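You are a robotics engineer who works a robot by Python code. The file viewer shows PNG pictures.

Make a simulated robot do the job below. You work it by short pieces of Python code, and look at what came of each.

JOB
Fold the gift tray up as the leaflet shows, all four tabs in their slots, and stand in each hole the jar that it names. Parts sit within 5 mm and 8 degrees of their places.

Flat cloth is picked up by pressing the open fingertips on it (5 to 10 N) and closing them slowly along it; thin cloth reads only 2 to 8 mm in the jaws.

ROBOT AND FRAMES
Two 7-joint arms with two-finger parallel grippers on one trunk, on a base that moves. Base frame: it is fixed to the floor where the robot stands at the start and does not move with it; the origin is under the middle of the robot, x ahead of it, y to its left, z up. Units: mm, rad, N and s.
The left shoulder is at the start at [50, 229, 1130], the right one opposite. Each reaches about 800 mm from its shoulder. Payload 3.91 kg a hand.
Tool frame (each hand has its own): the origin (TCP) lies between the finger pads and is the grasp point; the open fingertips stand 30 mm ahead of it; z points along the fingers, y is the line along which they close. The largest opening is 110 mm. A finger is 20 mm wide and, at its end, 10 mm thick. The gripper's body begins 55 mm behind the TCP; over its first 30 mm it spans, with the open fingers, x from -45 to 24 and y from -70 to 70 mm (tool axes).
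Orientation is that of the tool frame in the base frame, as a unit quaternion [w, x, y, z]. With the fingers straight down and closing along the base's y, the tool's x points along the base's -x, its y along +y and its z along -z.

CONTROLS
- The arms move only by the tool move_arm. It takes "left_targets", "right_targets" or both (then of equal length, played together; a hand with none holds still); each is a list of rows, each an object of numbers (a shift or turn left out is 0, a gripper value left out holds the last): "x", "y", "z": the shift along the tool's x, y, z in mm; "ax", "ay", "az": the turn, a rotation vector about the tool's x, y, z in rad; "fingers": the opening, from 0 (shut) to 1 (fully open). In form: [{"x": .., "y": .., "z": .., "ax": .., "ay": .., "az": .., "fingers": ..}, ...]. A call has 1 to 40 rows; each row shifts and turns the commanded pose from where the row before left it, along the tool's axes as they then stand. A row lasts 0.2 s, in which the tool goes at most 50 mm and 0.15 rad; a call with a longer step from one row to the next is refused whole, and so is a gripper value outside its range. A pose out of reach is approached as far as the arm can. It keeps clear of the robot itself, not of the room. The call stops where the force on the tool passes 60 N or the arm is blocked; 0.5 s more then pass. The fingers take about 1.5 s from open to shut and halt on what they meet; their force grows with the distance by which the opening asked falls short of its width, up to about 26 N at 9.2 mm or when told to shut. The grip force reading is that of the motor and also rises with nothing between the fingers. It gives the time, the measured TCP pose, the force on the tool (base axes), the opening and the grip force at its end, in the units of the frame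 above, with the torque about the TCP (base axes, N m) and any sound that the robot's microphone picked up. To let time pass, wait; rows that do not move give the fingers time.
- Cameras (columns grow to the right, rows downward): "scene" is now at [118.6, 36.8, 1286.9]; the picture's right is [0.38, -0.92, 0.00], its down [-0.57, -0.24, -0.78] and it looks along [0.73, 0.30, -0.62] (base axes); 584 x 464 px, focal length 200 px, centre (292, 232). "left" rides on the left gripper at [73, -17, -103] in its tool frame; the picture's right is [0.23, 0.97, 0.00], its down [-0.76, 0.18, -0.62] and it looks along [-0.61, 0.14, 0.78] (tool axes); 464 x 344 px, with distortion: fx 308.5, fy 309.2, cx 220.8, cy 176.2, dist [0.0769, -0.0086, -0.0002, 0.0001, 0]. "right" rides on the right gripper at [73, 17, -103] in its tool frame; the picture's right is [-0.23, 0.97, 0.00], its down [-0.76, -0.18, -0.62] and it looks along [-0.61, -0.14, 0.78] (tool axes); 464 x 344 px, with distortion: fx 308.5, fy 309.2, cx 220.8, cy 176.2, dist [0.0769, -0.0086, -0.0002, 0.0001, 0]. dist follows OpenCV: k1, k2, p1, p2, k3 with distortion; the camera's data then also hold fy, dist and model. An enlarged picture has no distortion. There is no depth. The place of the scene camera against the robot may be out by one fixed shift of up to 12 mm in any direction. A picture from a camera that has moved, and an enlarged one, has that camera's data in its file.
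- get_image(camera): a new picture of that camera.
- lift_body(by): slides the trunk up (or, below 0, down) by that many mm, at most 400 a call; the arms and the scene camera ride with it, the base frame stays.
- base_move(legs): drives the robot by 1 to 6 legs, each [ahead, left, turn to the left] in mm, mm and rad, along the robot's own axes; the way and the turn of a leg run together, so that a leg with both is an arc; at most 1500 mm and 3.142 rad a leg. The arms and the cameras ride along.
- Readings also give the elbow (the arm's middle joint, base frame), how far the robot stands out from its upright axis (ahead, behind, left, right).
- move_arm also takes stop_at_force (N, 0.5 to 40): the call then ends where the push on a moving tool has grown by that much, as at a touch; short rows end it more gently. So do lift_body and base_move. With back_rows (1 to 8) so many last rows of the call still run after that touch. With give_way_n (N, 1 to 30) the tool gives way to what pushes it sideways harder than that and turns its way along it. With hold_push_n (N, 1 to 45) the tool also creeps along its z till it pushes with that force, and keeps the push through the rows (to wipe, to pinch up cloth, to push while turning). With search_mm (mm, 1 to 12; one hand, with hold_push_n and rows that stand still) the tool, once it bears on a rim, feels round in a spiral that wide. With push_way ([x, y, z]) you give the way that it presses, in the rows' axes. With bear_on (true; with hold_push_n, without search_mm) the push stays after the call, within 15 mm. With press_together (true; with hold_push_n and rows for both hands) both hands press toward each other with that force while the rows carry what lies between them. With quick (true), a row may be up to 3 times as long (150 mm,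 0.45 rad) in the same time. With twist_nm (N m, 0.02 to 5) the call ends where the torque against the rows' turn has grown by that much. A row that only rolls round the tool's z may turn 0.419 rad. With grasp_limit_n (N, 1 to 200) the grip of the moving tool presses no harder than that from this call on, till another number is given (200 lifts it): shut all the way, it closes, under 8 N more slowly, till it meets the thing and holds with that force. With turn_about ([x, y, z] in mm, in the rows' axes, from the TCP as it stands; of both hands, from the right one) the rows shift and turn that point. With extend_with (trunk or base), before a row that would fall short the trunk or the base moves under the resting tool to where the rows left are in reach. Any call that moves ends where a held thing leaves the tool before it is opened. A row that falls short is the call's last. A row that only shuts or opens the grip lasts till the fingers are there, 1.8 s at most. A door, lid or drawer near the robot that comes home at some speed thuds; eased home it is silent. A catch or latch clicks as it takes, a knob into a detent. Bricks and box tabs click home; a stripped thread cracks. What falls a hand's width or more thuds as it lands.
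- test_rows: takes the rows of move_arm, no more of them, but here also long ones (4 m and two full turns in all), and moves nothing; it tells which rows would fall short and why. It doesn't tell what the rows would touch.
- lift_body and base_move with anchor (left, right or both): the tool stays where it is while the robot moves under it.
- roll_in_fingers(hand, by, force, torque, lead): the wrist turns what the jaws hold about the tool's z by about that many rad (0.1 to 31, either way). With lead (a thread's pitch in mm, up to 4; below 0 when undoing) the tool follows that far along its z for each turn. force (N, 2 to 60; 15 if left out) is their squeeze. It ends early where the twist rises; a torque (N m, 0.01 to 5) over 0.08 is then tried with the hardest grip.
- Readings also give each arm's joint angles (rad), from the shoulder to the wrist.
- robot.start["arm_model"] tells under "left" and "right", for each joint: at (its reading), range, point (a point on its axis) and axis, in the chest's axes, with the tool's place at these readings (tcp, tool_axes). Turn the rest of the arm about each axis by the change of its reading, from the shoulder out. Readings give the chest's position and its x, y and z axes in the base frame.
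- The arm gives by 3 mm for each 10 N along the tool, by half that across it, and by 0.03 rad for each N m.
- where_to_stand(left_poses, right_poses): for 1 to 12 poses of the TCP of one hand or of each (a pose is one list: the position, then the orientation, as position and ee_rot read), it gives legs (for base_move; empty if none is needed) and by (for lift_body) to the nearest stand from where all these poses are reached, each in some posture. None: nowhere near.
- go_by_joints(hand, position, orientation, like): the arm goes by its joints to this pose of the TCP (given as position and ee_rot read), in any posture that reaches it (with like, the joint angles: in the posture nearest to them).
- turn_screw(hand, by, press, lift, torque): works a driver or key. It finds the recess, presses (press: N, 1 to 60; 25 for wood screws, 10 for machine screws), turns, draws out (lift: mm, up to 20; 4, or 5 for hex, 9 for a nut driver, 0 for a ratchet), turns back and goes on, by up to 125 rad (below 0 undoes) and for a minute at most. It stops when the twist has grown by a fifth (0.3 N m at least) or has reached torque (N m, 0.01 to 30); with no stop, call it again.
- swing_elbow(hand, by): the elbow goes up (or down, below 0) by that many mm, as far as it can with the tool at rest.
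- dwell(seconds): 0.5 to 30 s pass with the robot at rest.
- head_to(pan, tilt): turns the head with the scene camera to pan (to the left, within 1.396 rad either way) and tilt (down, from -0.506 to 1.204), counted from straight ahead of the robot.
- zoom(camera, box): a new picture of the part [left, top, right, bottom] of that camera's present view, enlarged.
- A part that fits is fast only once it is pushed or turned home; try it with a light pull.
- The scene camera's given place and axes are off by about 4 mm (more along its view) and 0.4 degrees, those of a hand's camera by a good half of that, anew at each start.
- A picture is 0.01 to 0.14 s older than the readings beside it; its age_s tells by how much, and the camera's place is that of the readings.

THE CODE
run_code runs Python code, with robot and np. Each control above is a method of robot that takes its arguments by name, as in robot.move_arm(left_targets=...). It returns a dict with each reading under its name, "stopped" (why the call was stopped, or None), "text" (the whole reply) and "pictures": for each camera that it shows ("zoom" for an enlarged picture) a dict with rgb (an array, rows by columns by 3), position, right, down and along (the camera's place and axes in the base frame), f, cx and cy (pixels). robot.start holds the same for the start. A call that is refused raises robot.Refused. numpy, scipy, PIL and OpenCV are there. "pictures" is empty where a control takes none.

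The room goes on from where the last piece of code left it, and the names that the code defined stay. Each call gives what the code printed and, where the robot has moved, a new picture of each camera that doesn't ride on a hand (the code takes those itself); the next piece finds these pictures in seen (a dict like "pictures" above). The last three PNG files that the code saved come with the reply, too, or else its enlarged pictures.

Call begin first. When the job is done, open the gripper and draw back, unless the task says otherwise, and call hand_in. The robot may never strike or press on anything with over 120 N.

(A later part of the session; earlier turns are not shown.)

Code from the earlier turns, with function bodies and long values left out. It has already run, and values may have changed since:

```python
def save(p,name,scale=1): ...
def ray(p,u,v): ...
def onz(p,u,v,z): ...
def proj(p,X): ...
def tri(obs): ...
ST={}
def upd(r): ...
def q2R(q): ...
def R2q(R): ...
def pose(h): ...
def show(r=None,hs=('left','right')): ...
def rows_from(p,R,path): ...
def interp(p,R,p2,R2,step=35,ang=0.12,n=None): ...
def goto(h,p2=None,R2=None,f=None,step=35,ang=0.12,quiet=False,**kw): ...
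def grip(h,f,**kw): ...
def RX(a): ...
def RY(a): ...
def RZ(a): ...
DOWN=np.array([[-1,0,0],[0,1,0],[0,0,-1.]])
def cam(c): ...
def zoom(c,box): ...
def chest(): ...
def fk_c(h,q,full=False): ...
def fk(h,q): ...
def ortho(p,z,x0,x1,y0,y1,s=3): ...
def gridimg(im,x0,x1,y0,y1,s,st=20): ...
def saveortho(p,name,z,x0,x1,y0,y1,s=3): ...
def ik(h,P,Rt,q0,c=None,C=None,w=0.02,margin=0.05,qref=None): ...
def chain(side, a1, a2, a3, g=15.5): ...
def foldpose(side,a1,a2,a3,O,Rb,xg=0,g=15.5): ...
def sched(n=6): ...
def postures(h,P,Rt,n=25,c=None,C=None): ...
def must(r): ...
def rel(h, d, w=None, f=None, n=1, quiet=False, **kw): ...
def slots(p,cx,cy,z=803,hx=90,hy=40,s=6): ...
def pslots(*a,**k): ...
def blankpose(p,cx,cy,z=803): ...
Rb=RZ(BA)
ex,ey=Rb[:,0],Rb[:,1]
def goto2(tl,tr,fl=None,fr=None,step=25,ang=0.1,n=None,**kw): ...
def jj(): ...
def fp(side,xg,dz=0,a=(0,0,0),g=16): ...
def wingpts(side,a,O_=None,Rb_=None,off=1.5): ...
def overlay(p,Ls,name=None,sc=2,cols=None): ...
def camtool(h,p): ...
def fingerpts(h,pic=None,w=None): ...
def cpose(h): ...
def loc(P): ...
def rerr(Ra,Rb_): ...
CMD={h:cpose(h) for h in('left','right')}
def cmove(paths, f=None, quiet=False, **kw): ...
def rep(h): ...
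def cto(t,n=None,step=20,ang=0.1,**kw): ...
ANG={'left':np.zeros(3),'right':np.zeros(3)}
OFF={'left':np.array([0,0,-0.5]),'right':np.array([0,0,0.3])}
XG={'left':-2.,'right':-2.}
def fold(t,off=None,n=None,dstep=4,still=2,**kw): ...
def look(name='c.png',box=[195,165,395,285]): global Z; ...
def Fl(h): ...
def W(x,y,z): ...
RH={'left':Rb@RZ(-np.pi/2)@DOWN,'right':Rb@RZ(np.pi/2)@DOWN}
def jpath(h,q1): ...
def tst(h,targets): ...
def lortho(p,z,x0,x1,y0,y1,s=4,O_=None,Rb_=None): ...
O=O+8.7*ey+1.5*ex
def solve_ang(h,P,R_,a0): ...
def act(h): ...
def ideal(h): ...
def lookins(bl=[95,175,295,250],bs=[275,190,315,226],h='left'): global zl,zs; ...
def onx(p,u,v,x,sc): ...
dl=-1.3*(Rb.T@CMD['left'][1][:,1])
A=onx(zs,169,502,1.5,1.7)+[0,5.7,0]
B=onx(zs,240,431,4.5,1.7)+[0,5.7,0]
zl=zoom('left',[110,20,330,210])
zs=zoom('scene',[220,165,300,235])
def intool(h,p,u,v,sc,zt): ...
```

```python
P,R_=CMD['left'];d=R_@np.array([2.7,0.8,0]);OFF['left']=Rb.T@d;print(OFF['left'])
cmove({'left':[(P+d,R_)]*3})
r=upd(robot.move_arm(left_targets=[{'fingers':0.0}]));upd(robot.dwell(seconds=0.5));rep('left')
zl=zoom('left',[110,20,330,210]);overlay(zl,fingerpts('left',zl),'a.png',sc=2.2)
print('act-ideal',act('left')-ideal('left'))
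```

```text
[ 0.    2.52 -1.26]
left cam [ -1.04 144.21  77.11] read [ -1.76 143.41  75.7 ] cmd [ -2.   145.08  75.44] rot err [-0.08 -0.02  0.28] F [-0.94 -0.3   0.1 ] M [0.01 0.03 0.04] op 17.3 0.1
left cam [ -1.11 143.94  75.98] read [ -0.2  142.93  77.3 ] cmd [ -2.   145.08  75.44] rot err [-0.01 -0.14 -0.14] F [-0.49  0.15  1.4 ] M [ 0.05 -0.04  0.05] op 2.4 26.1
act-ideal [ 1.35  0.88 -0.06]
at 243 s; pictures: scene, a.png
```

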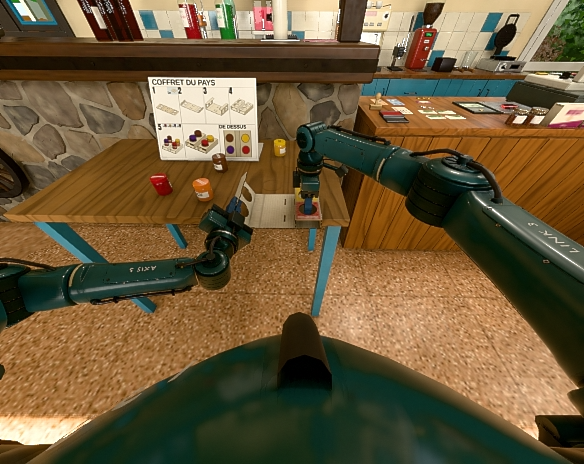

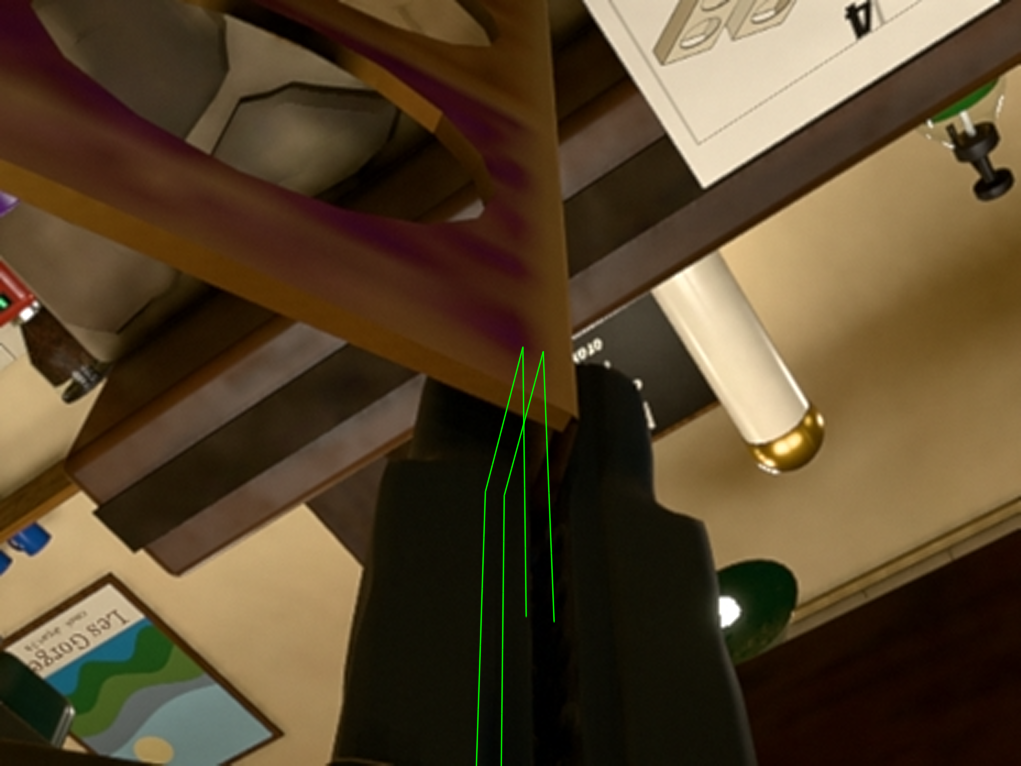

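```python
print(intool('left',zl,567,424,2.2,3))
for a in[(12,70,82),(22,82,88),(35,88,90),(50,90,90),(65,90,90),(78,90,90)]:
    r=fold({'left':a},off={'left':[0,1.5,-0.5]},stop_at_force=7,still=3,dstep=4);print('    right F',Fl('right'),'act-ideal',act('left')-ideal('left'))
    if r['stopped']:break
look(box=[245,180,335,240]);jj()
p=cam('left');save(p,'a.png',2)
```

```text
[15.98  1.57  3.  ]
left cam [ -0.88 113.68  82.43] read [ -1.2  112.36  81.8 ] cmd [ -2.   115.44  81.86] rot err [ 0.14 -0.18 -0.09] F [-0.08  0.21 -2.8 ] M [ 0.01  0.01 -0.03] op 2.4 26.2
    right F [-0.65 -1.34 12.  ] act-ideal [ 0.96 -0.92 -0.25]
left cam [-1.32 85.61 78.81] read [-0.52 84.43 78.5 ] cmd [-2.   86.1  78.02] rot err [ 0.15 -0.03 -0.01] F [ 0.58  0.74 -0.6 ] M [-0.04  0.06 -0.03] op 2.4 25.9
    right F [-1.2  -0.88 12.4 ] act-ideal [1.08 0.42 0.13]
left cam [-0.33 62.99 69.43] read [-1.3  61.48 70.7 ] cmd [-2.   63.08 69.52] rot err [-0.03  0.12  0.04] F [-0.82  1.7  -2.2 ] M [-0.07  0.05  0.01] op 2.4 26.4
    right F [-0.8   0.09 11.6 ] act-ideal [1.18 0.65 0.04]
left cam [-1.36 42.66 57.77] read [-1.15 41.54 58.  ] cmd [-2.   44.63 58.04] rot err [-0.2   0.13  0.22] F [-0.77  2.2  -1.4 ] M [-0.06  0.06  0.01] op 2.4 25.8
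    right F [-0.18 -0.69 12.7 ] act-ideal [ 0.74 -1.03 -0.65]
left cam [-0.93 29.86 42.17] read [-1.82 28.94 44.  ] cmd [-2.   31.01 44.43] rot err [-0.04  0.21  0.18] F [-0.97  1.21  1.5 ] M [-0.02  0.09  0.01] op 2.4 26.5
    right F [ 0.71 -0.88 11.9 ] act-ideal [ 0.63 -0.11 -1.84]
left cam [-1.17 22.84 30.52] read [-0.54 21.26 32.1 ] cmd [-2.   22.4  30.12] rot err [-0.04  0.24  0.15] F [-1.68  2.09  0.1 ] M [-0.04  0.03  0.05] op 2.4 26.1
    right F [ 0.16 -1.32 11.6 ] act-ideal [1.15 1.15 0.69]
left [1.375, 0.248, -2.117, 1.808, -0.291, -1.695, -0.843] elbow [-172.79  277.36  185.2 ]
right [1.501, 0.031, -1.545, 0.724, 1.51, -1.532, -0.883] elbow [-162.55 -230.21  233.9 ]
at 254 s; pictures: scene, c.png, a.png
```

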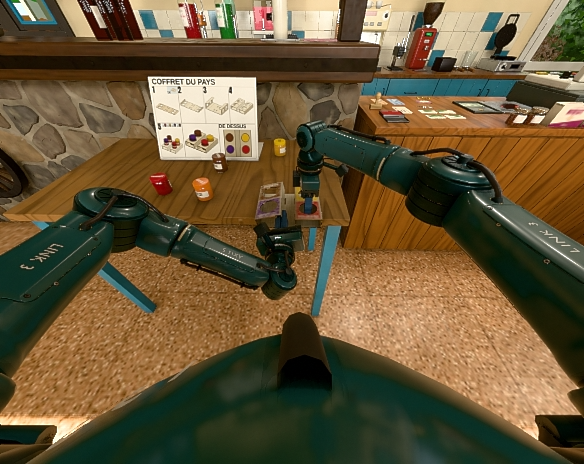

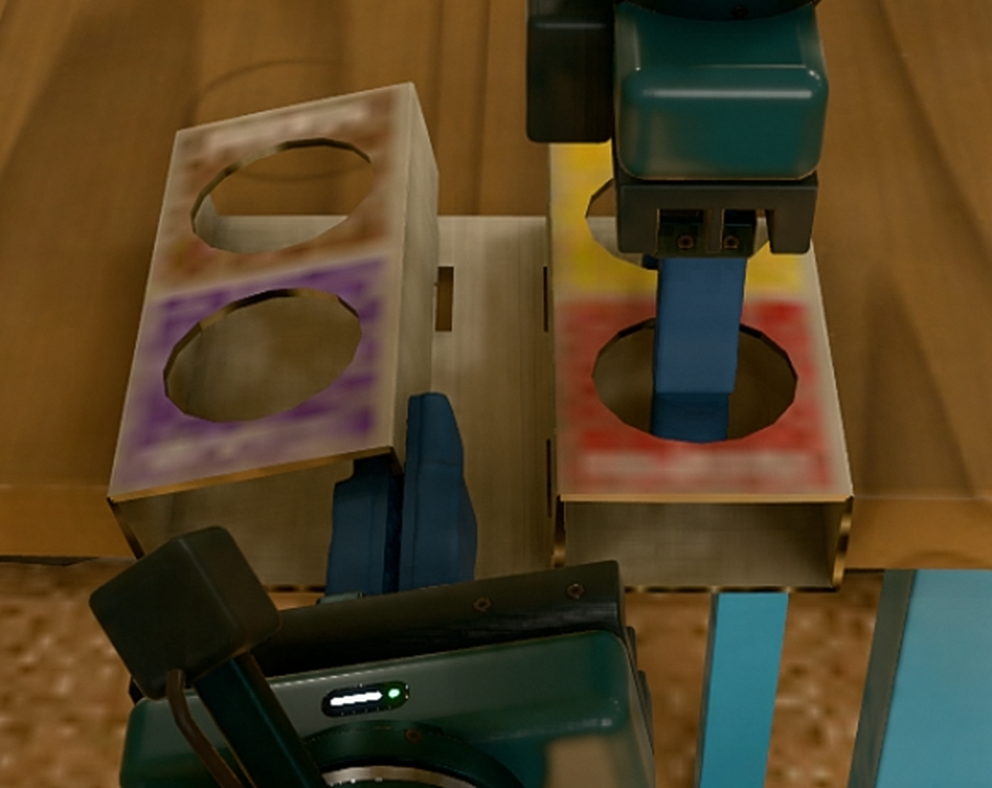

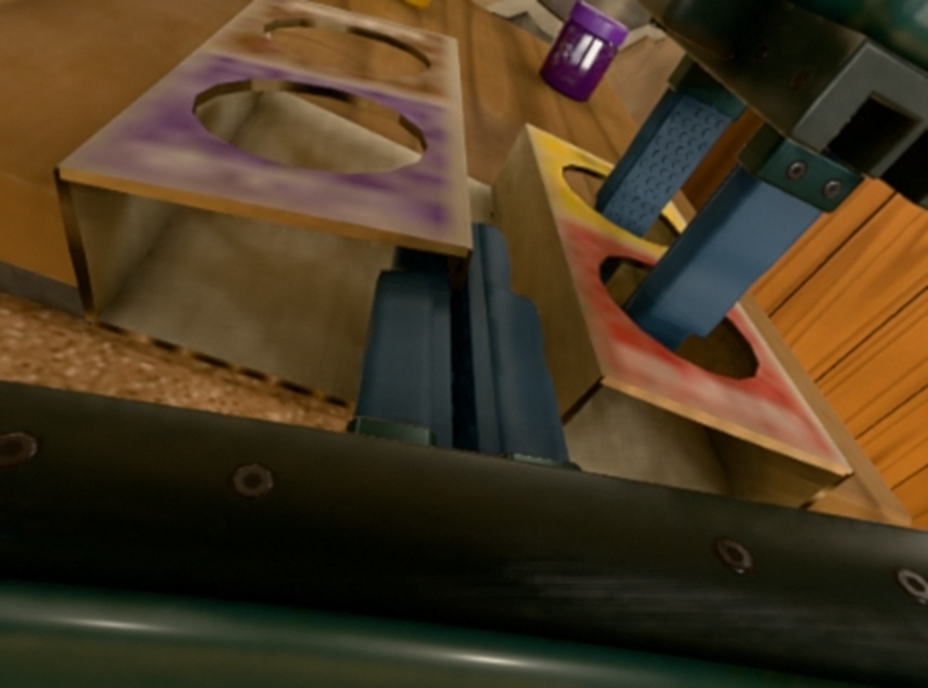

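```python
r=fold({'left':(86,90,90)},off={'left':[0,0.3,-0.5]},stop_at_force=3,still=3,dstep=2);print('    right F',Fl('right'),'act-ideal',act('left')-ideal('left'))
zs=zoom('scene',[268,190,308,226]);save(zs,'a.png',1.7)
```

```text
left cam [-0.5  17.36 20.39] read [-1.53 15.84 21.3 ] cmd [-2.   17.59 20.48] rot err [-0.25  0.15  0.2 ] F [-1.03  2.53  1.2 ] M [-0.05  0.05  0.07] op 2.4 25.8
    right F [ 0.45 -0.45 12.  ] act-ideal [ 0.98 -0.69 -0.14]
at 256 s; pictures: scene, a.png
```

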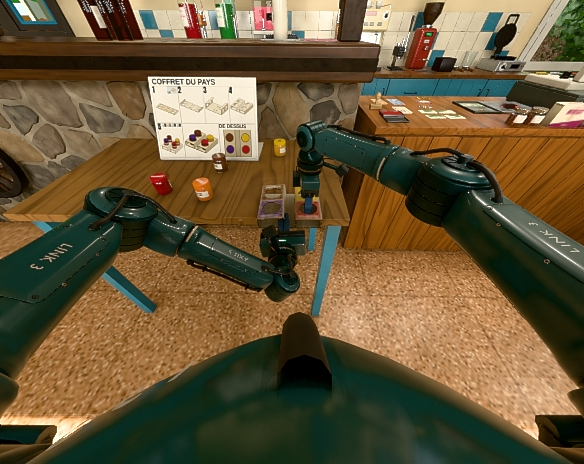

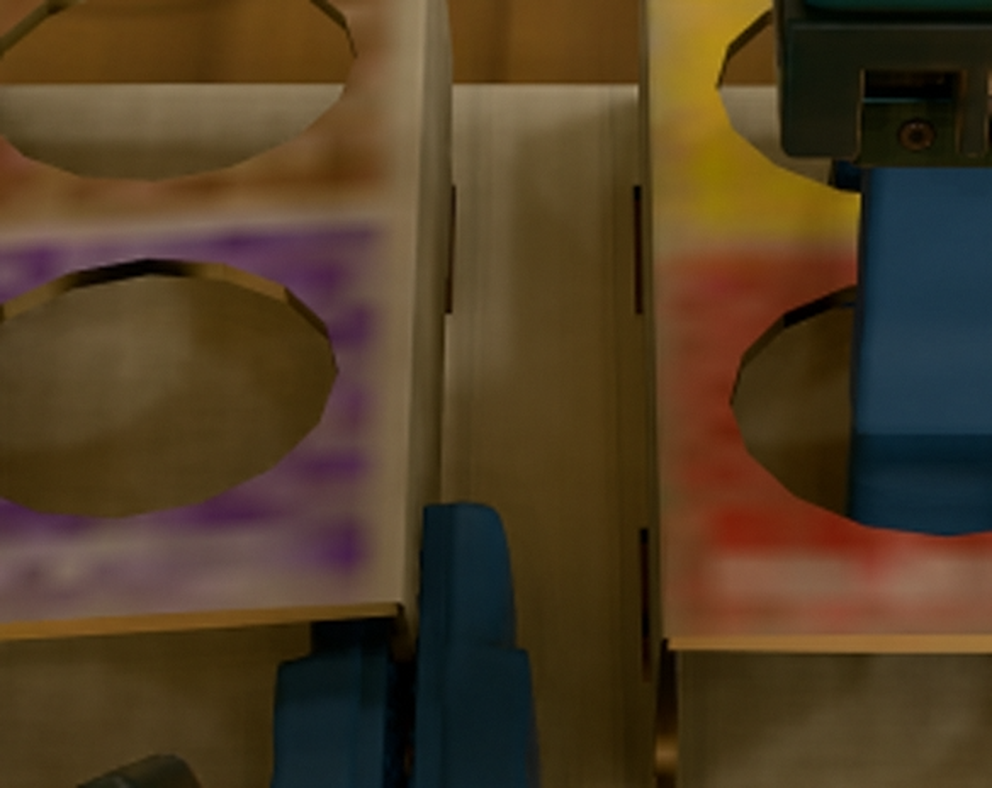

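```python
r=fold({'left':(90,90,90)},off={'left':[0,0.3,-1.3]},stop_at_force=9,still=3,dstep=1);print('    right F',Fl('right'),'act-ideal',act('left')-ideal('left'))
zs=zoom('scene',[268,190,308,226]);save(zs,'a.png',1.7)
```

```text
>> heard: click, click
left cam [-0.47 15.53 16.49] read [-0.62 14.03 15.5 ] cmd [-2.  16.3 14.7] rot err [-0.07  0.13  0.16] F [-0.7   0.08  0.8 ] M [-0.09  0.04  0.  ] op 2.4 26.3
    right F [ 0.29 -1.04 12.5 ] act-ideal [ 1.46 -1.22 -0.01]
at 258 s; pictures: scene, a.png
```

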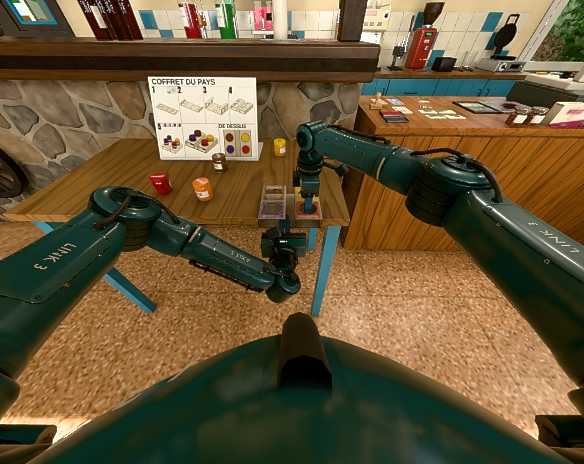

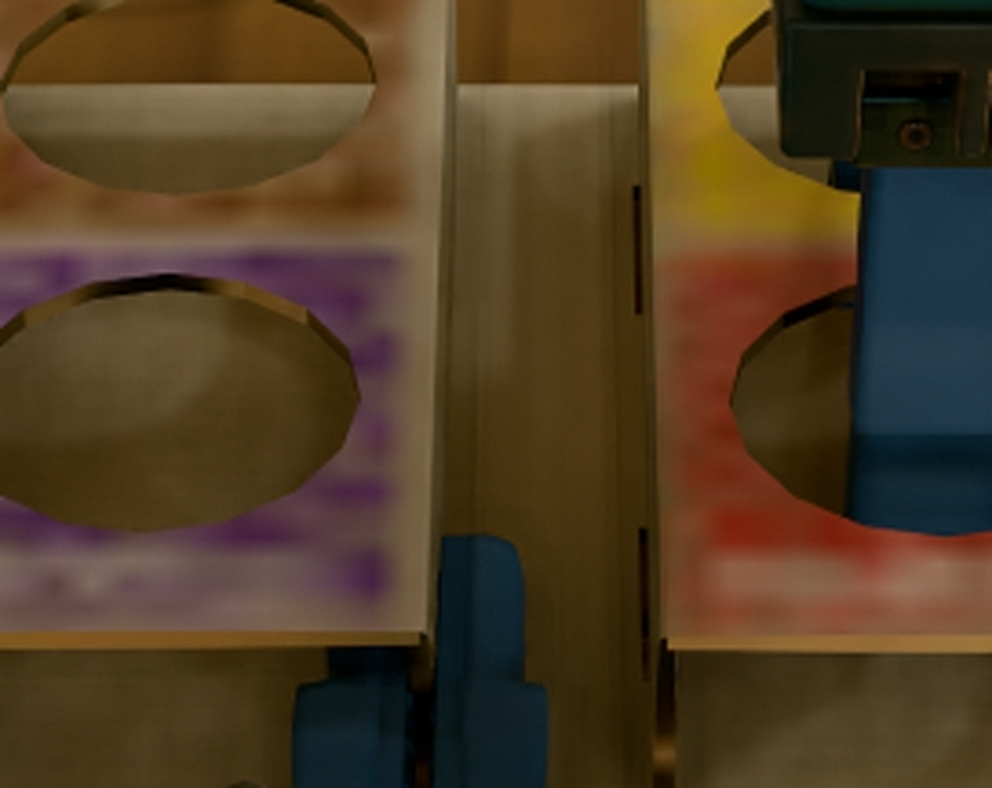

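```python
r=fold({'left':(90,90,90)},off={'left':[0,0.9,-2.8]},stop_at_force=6,still=3,n=3)
r=upd(robot.move_arm(left_targets=[{'fingers':0.09}]));rep('left');print([l for l in r['text'].split('\n') if 'heard' in l or 'pressing' in l])
P,R_=CMD['left']
r=cto({'left':(P-50*ex+[0,0,2],R_)},step=8,stop_at_force=4)
zs=zoom('scene',[255,180,330,236]);save(zs,'a.png',1.7)
p=cam('left');save(p,'b.png',2)
SCa=cam('scene')
```

```text
left cam [-0.47 15.5  15.97] read [-0.52 14.02 15.1 ] cmd [-2.  16.9 13.2] rot err [0.09 0.11 0.15] F [-0.57 -0.64  2.7 ] M [0.02 0.11 0.  ] op 2.4 26.4
left cam [-0.48 15.07 14.46] read [-0.5  13.31 13.9 ] cmd [-2.  16.9 13.2] rot err [0.17 0.16 0.19] F [ 0.17 -0.32 -0.1 ] M [ 0.01 -0.01 -0.02] op 10.4 0.0
['right_still pressing with: 12']
left cam [-50.78  15.45  16.77] read [-49.87  13.44  15.6 ] cmd [-52.   16.9  15.2] rot err [0.32 0.02 0.21] F [-0.91 -0.   -0.1 ] M [-0.01 -0.01  0.03] op 10.4 0.1
at 262 s; pictures: scene, a.png, b.png
```

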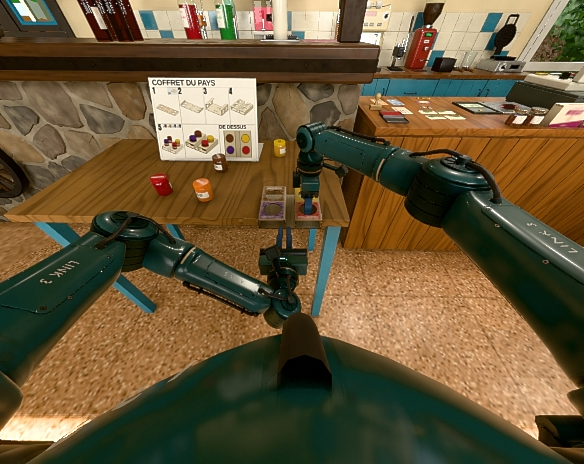

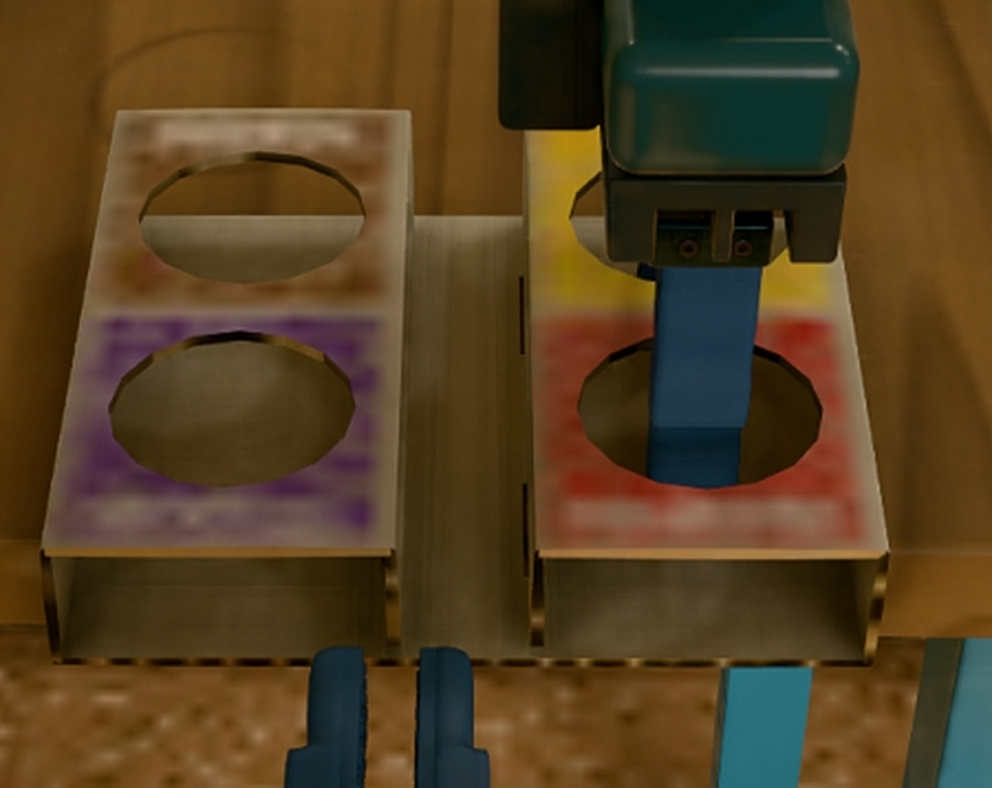

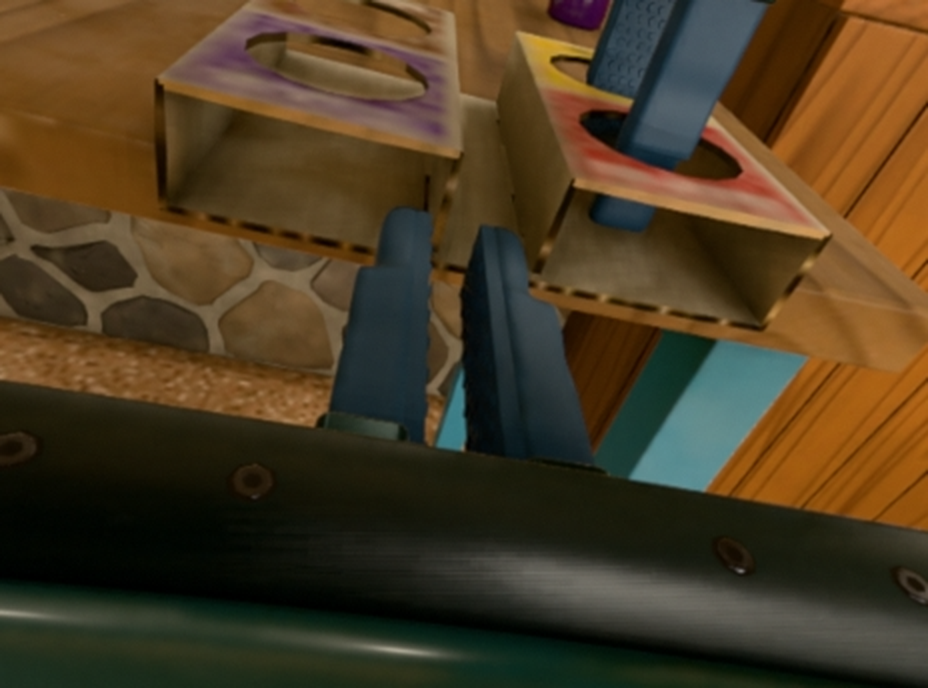

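```python
P,R_=CMD['left']
RD=Rb@DOWN
tg=[(W(-60,200,100),R_),(W(-30,250,190),R_),(W(-30,270,230),RD)]
tst('left',tg)
for t in tg:
    r=cto({'left':t},step=25,ang=0.09,f={'left':0.8},quiet=True)
    if r['stopped'] or 'out of reach' in r['text']:break
rep('left');jj()
CMD['right']=cpose('right');P,R_=CMD['right']
cto({'right':(P+[0,0,20],R_)},n=5)
CMD['right']=cpose('right')
cto({'right':(W(82,-52,130),R_)},step=15)
look()
```

```text
every row is in reach
left cam [-29.26 267.83 231.34] read [-30.52 267.54 229.8 ] cmd [-30. 270. 230.] rot err [-0.1   0.1   0.11] F [ 0.74 -0.58  0.6 ] M [-0.01  0.06  0.02] op 87.6 0.0
left [2.136, 0.817, -1.885, 1.503, 1.944, -1.709, 0.656] elbow [-275.74  429.67  372.8 ]
right [1.497, 0.03, -1.546, 0.719, 1.508, -1.529, -0.885] elbow [-159.12 -228.27  234.4 ]
right cam [ 80.92 -51.13  44.99] read [ 80.7  -52.24  44.5 ] cmd [ 82.76 -51.29  50.79] rot err [0.06 0.26 0.06] F [ 0.21  0.08 -0.5 ] M [-0.01  0.02 -0.02] op 49.9 0.1
right cam [ 83.54 -53.87 131.38] read [ 82.3  -54.13 130.5 ] cmd [ 82. -52. 130.] rot err [ 0.08 -0.3   0.13] F [-0.26  0.43 -0.1 ] M [0.01 0.02 0.  ] op 49.9 0.1
at 277 s; pictures: scene, c.png
```

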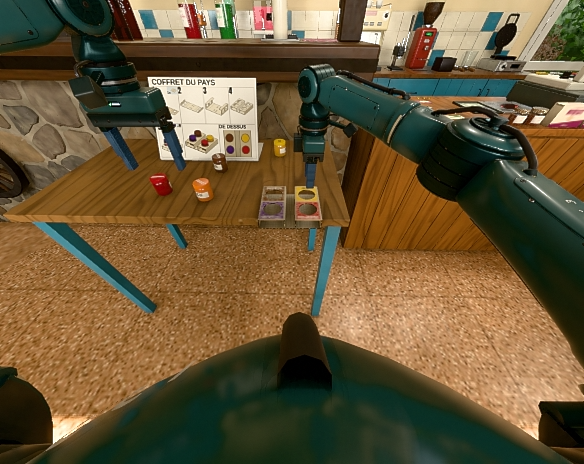

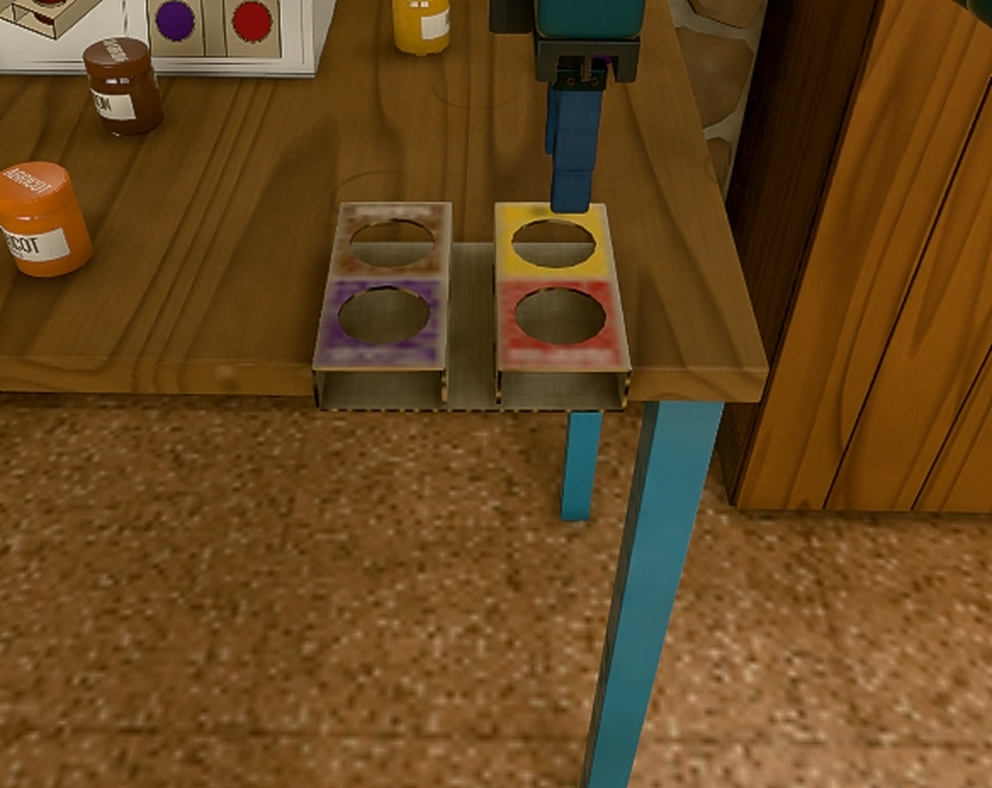

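```python
cto({'right':(W(-20,-130,170),RH['right'])},step=20)
Za=zoom('scene',[250,20,420,170]);save(Za,'a.png',1.7)
r=upd(robot.base_move(legs=[[200,0,0]]));show(r);print(ST['chest position'],ST['stands out'])
upd(robot.head_to(pan=0,tilt=0.8))
Zb=zoom('scene',[250,10,420,160]);save(Zb,'b.png',1.7)
```

```text
right cam [ -20.51 -131.95  169.27] read [ -20.09 -130.92  169.7 ] cmd [ -20. -130.  170.] rot err [ 0.19 -0.41  0.02] F [-0.55 -0.44 -0.3 ] M [-0.01 -0.01 -0.02] op 49.9 0.1
left p [ 564.   433.7 1030.6] x [-0.99 -0.11  0.  ] z [-0. -0. -1.] F [0.3, -0.6, -0.1] M [0.01, -0.02, 0.03] open 87.6 gf 0.1
right p [612.3  37.9 972.6] x [ 0.11 -0.99 -0.  ] z [ 0.  0. -1.] F [-0.1, -0.3, -0.3] M [-0.01, -0.01, -0.01] open 49.9 gf 0.0
[102.9, 107.8, 1058.5] [556.0, 295.0, 511.0, 426.0]
at 281 s; pictures: scene, a.png, b.png
```

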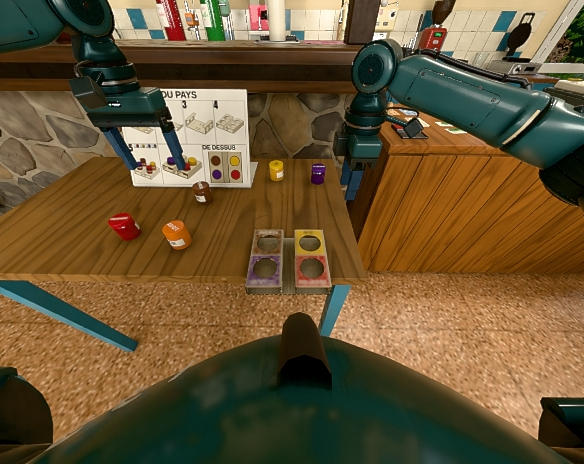

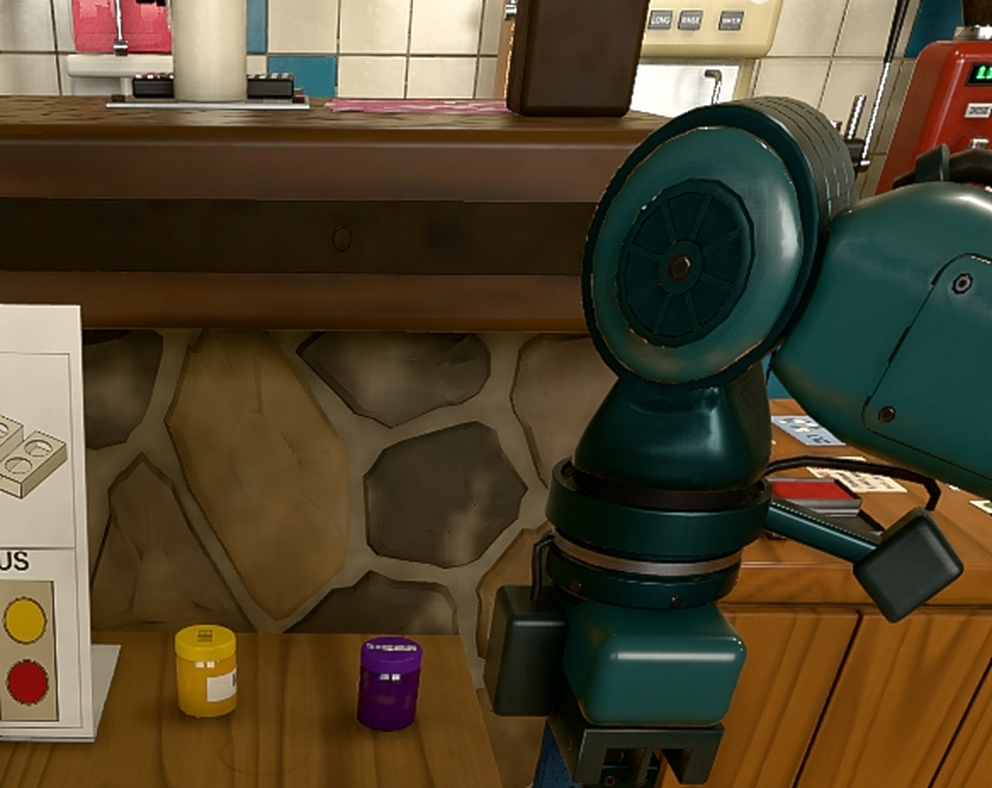

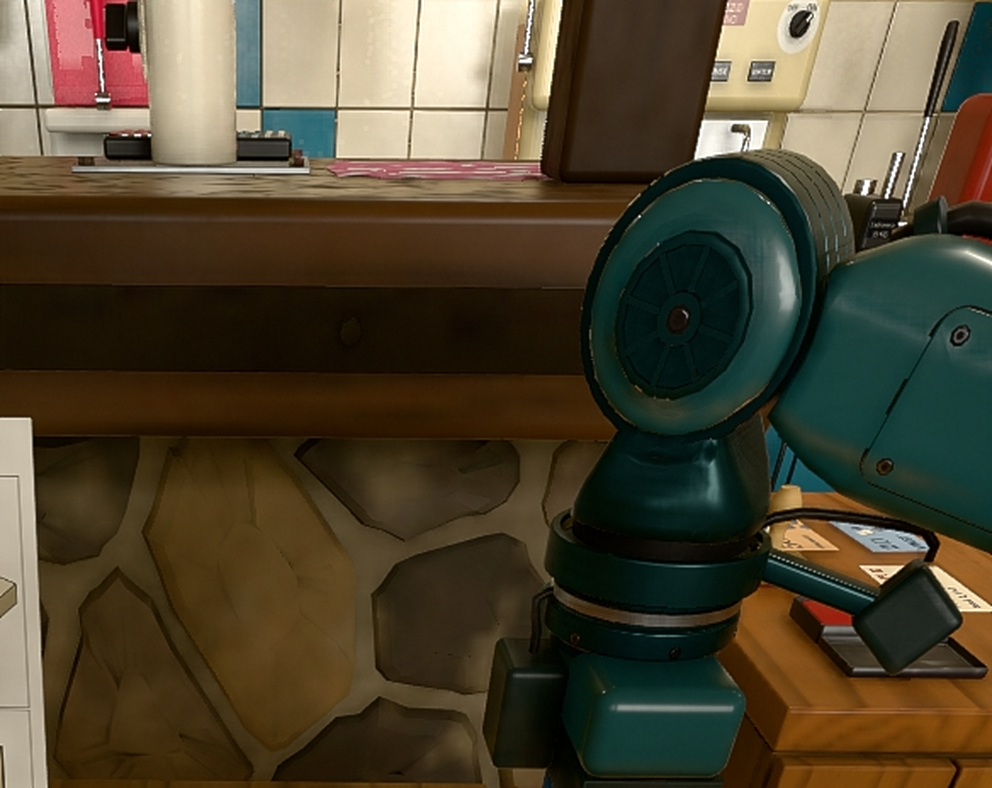

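```python
for a,b in[((342,238),(350,331)),((342,331),(350,438)),((342,200),(350,286))]:
    print(tri([(Za,a[0]/1.7,a[1]/1.7),(Zb,b[0]/1.7,b[1]/1.7)]))
print('yellow',onz(Za,205/1.7,635/1.7,859),'purple',onz(Za,391/1.7,648/1.7,859))
CMD['right']=cpose('right');CMD['left']=cpose('left')
cto({'right':(W(82.3,-52,100),RH['right'])},step=25)
p=cam('right');overlay(p,wingpts(1,ANG['left'],off=-1.5)+wingpts(-1,ANG['right'],off=-1.5),'b.png');jj()
```

```text
(array([1152.28,  157.58, 1082.96]), [0.4, 0.4])
(array([1154.71,  154.44, 1019.93]), [0.2, 0.2])
(array([1169.78,  159.66, 1105.36]), [0.4, 0.4])
yellow [889.98 243.41 859.  ] purple [879.8   91.42 859.  ]
right cam [ 82.61 -52.86  98.06] read [ 82.03 -51.99  98.6 ] cmd [ 82.3 -52.  100. ] rot err [-0.06 -0.11 -0.19] F [ 0.11  0.09 -0.7 ] M [-0.03 -0.02  0.  ] op 49.9 0.1
left [2.135, 0.819, -1.887, 1.506, 1.943, -1.705, 0.656] elbow [-70.62 434.55 373.  ]
right [1.581, 0.408, -1.48, 1.854, 1.604, -1.658, -0.127] elbow [  21.95 -344.91  263.3 ]
at 283 s; pictures: scene, b.png
```

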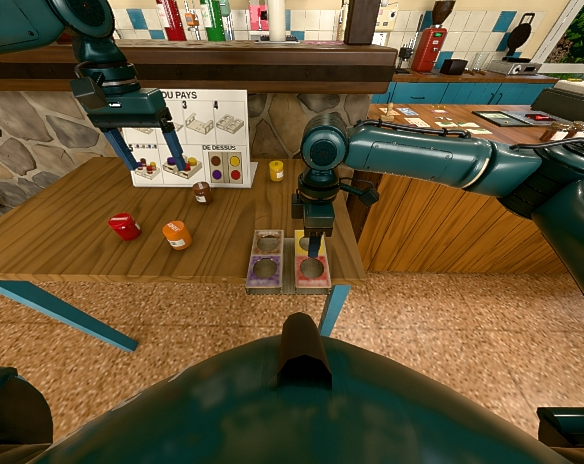

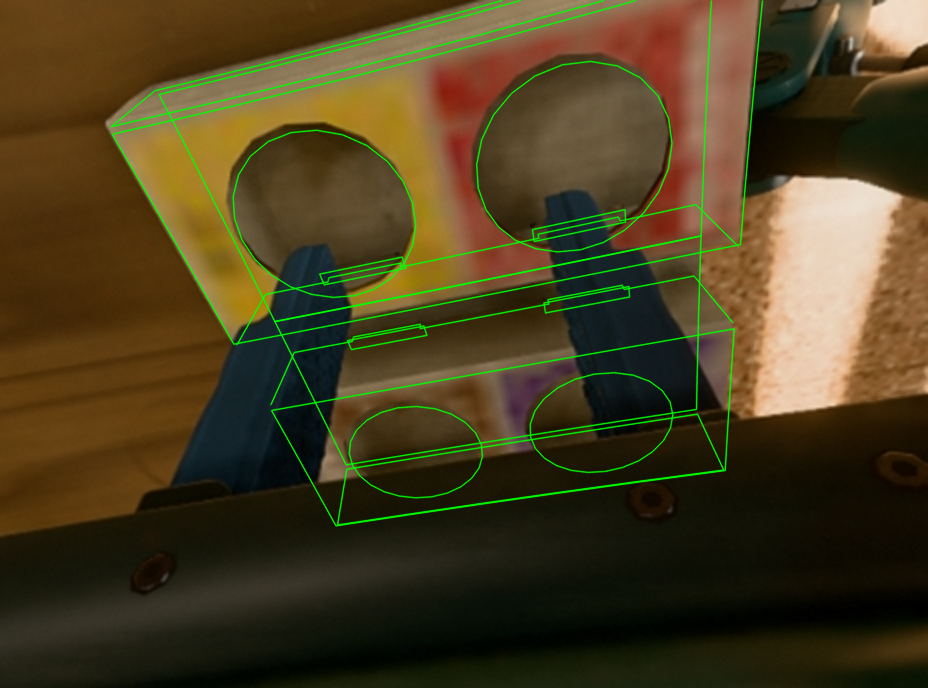

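```python
r=cto({'right':(W(82.3,-52.5,45),RH['right'])},step=8,stop_at_force=3)
if not r['stopped']:
    r=upd(robot.move_arm(right_targets=[{'fingers':0.0}],grasp_limit_n=8));upd(robot.dwell(seconds=0.5));rep('right')
p=cam('right');save(p,'b.png',2)
```

```text
right cam [ 81.94 -52.84  44.2 ] read [ 81.53 -53.84  43.6 ] cmd [ 82.3 -52.5  45. ] rot err [ 0.1   0.07 -0.18] F [-0.31  0.84 -0.2 ] M [-0.03 -0.01  0.01] op 49.9 0.2
right cam [ 81.95 -52.71  44.22] read [ 81.54 -53.74  43.5 ] cmd [ 82.3 -52.5  45. ] rot err [ 0.11  0.08 -0.19] F [-0.29  0.13  0.6 ] M [0.01 0.01 0.02] op 20.9 7.1
at 288 s; pictures: scene, b.png
```

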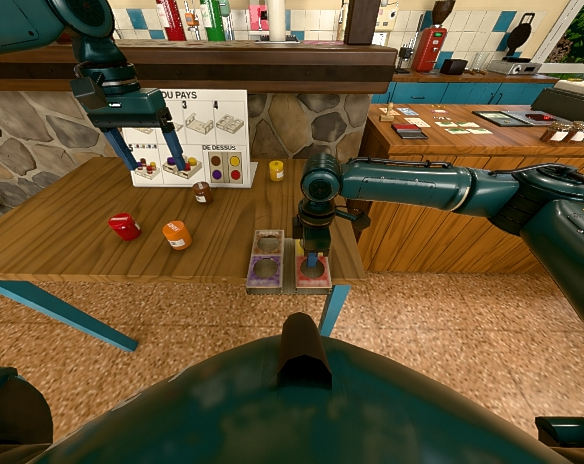

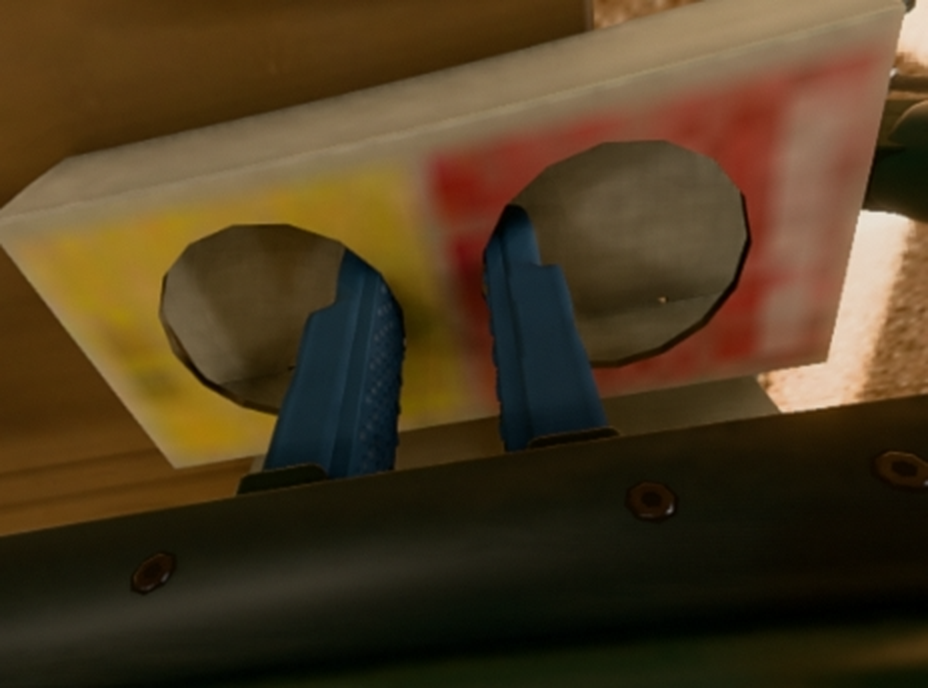

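```python
cen=W(82.3,0,0);d=np.array([640,152,cen[2]])-cen;print(cen,d)
P,R_=CMD['right']
r=cto({'right':(P+d+[0,0,0.8],R_)},step=6,stop_at_force=8)
if not r['stopped']:
    P,R_=CMD['right'];cmove({'right':[(P-[0,0,0.8],R_)]*3})
    r=upd(robot.move_arm(right_targets=[{'fingers':0.36}]));rep('right')
    O=O+d
    cto({'right':(W(82.3,-52,110),RH['right'])},step=10)
    p=cam('right');overlay(p,wingpts(1,ANG['left'],off=-1.5)+wingpts(-1,ANG['right'],off=-1.5),'b.png');jj()
```

```text
[500.05 160.11 801.5 ] [139.95  -8.11   0.  ]
right cam [221.18 -76.52  44.72] read [220.13 -77.05  44.6 ] cmd [220.55 -75.68  45.8 ] rot err [ 0.04  0.1  -0.12] F [-0.29  0.13 -0.5 ] M [ 0.02  0.01 -0.02] op 20.9 7.4
right cam [221.05 -75.8   44.34] read [220.09 -76.54  44.9 ] cmd [220.55 -75.68  45.  ] rot err [ 0.02 -0.03 -0.08] F [-0.69  0.18  0.1 ] M [0.   0.02 0.  ] op 20.9 7.5
right cam [219.55 -76.77  43.54] read [219.5  -76.38  44.4 ] cmd [220.55 -75.68  45.  ] rot err [ 0.   -0.1  -0.15] F [ 1.38 -0.25 -1.  ] M [0.03 0.03 0.  ] op 39.9 0.1
right cam [ 82.31 -53.29 108.93] read [ 80.98 -52.87 109.4 ] cmd [ 82.3 -52.  110. ] rot err [ 0.03  0.04 -0.18] F [ 0.34  0.37 -0.4 ] M [ 0.02 -0.04 -0.01] op 39.9 0.1
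left [2.14, 0.813, -1.883, 1.497, 1.946, -1.714, 0.653] elbow [-207.75  455.09  367.8 ]
right [1.621, 0.29, -1.499, 1.251, 1.59, -1.667, -0.609] elbow [-104.93 -287.36  271.6 ]
at 298 s; pictures: scene, b.png
```

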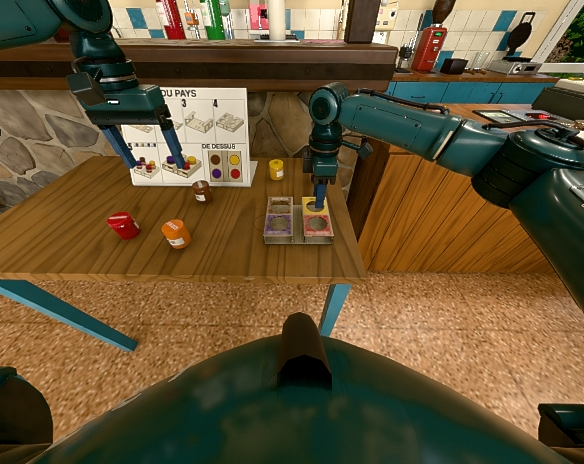

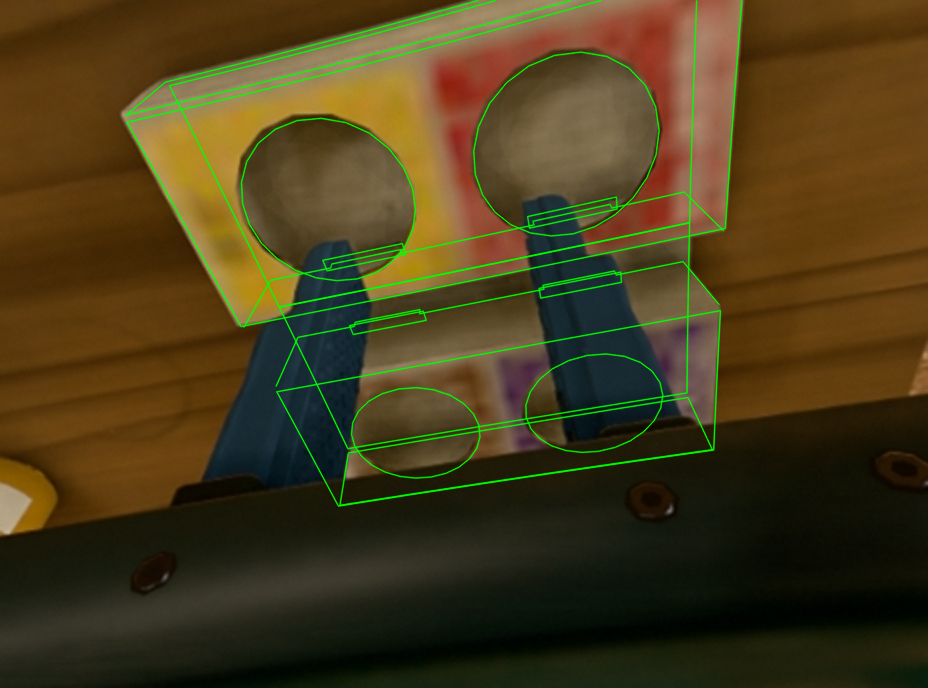

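```python
cto({'right':(W(-60,-120,170),RH['right'])},step=25,quiet=True)
cto({'right':(W(-170,-330,150),RH['right'])},step=25)
pb=cam('right');save(pb,'a.png',2)
zs=zoom('scene',[255,188,345,250]);save(zs,'b.png',1.7)
```

```text
right cam [-167.78 -331.53  147.03] read [-168.45 -332.26  148.2 ] cmd [-170. -330.  150.] rot err [ 0.17 -0.06 -0.15] F [-0.66  0.37  0.5 ] M [-0.01 -0.05 -0.02] op 39.9 0.0
at 303 s; pictures: scene, a.png, b.png
```

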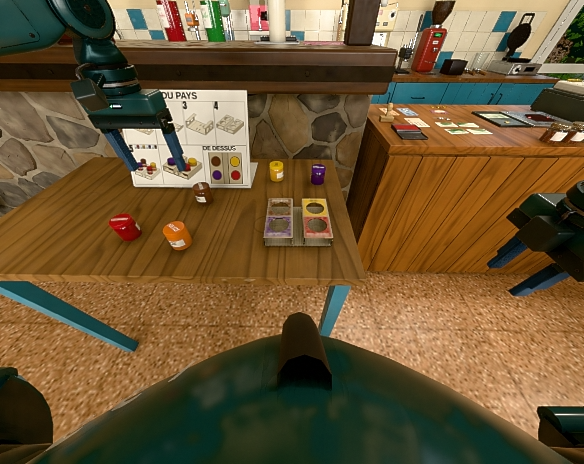

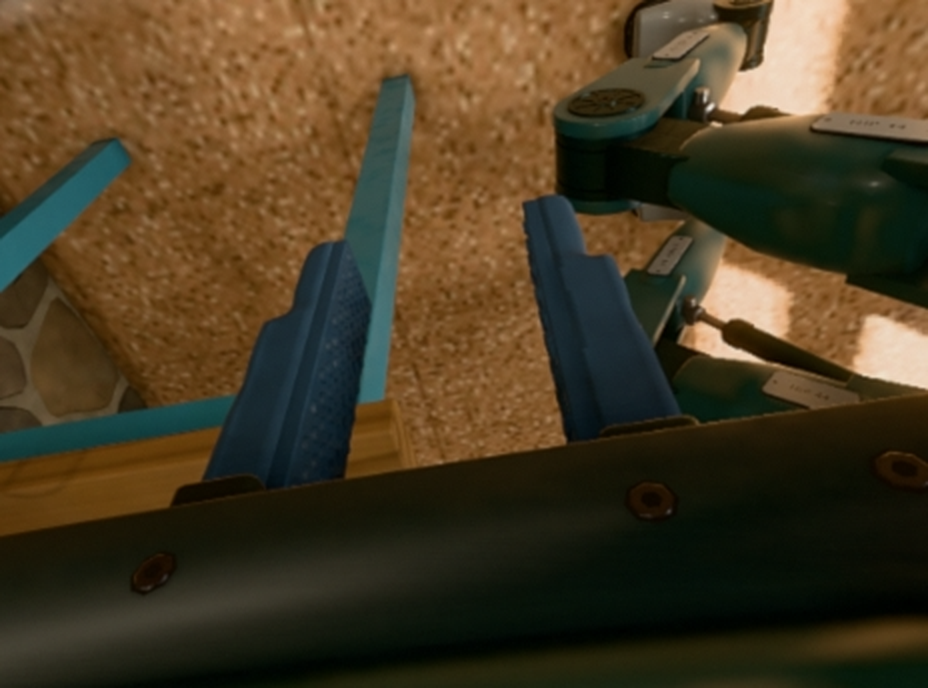

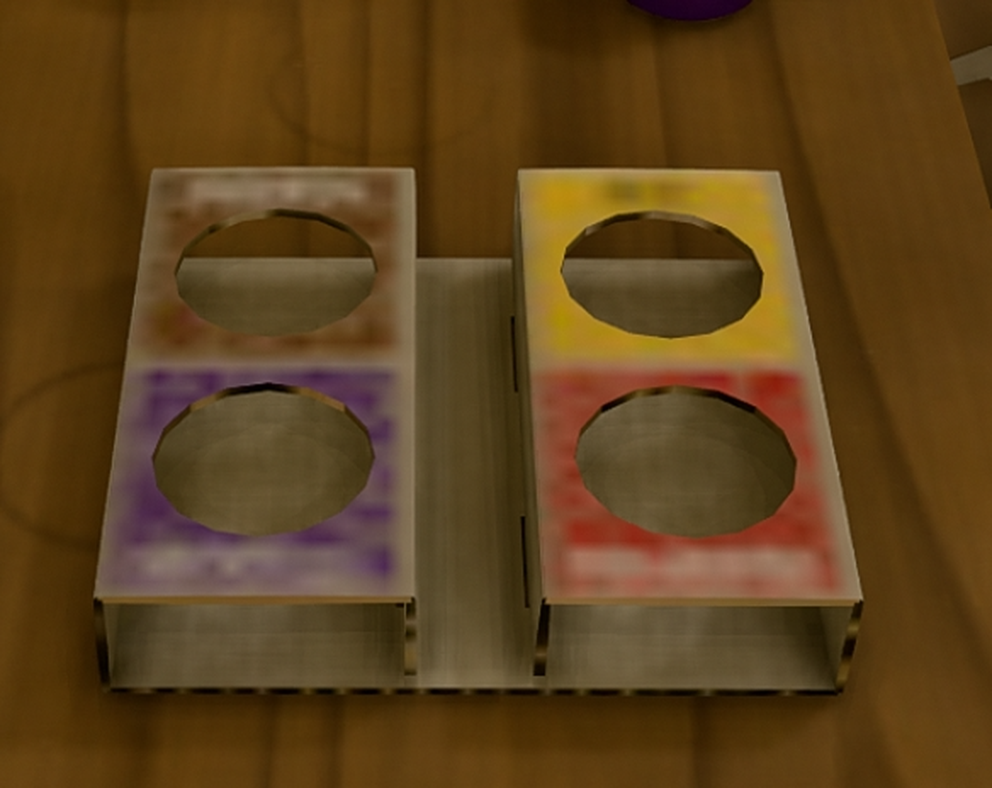

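```python
print('knee',loc(onz(pb,277,75,450)),'leg foot',loc(onz(pb,203,39,0)),'chest',loc(chest()[0]))
def RT(yaw,tilt): return RZ(np.radians(yaw))@RY(-np.radians(tilt))@DOWN
cto({'right':(W(-110,-250,200),RT(6.2,25))},step=25,ang=0.09,f={'right':0.75})
cto({'left':(np.array([450,520,1040.]),RD)},step=25)
r=upd(robot.base_move(legs=[[75,70,0]],stop_at_force=15));show(r);print(ST['chest position'],ST['stands out'])
CMD['right']=cpose('right');CMD['left']=cpose('left')
JY=np.array([890,243.4,852.5]);RY_=RT(23,40)
tst('right',[(JY-110*RY_[:,2],RY_),(JY-15.6*RY_[:,2],RY_)])
```

```text
knee [-239.57 -157.34 -351.5 ] leg foot [ -63.79 -141.36 -801.5 ] chest [-454.98   12.6   258.5 ]
right cam [-109.79 -250.42  198.03] read [-109.12 -250.89  198.7 ] cmd [-110. -250.  200.] rot err [-0.07 -0.16  0.11] F [ 0.69 -0.18 -0.7 ] M [ 0.01 -0.04 -0.02] op 82.5 0.1
left cam [-69.07 385.91 237.08] read [-69.49 385.15 237.3 ] cmd [-66.84 386.37 238.5 ] rot err [-0.04  0.24 -0.04] F [ 0.27  1.58 -0.9 ] M [ 0.01 -0.04  0.  ] op 87.6 0.0
left p [ 514.3  593.3 1039.1] x [-0.99 -0.11  0.  ] z [-0. -0. -1.] F [-0.7, -0.1, 0.6] M [-0.02, 0.0, -0.01] open 87.6 gf 0.0
right p [543.7 -42.  998.4] x [-0.9  -0.1  -0.43] z [ 0.42  0.05 -0.9 ] F [-0.8, 1.2, 0.4] M [-0.05, -0.02, -0.02] open 82.5 gf 0.2
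[170.1, 182.4, 1056.2] [432.0, 295.0, 582.0, 585.0]
every row is in reach
at 312 s; pictures: scene
```

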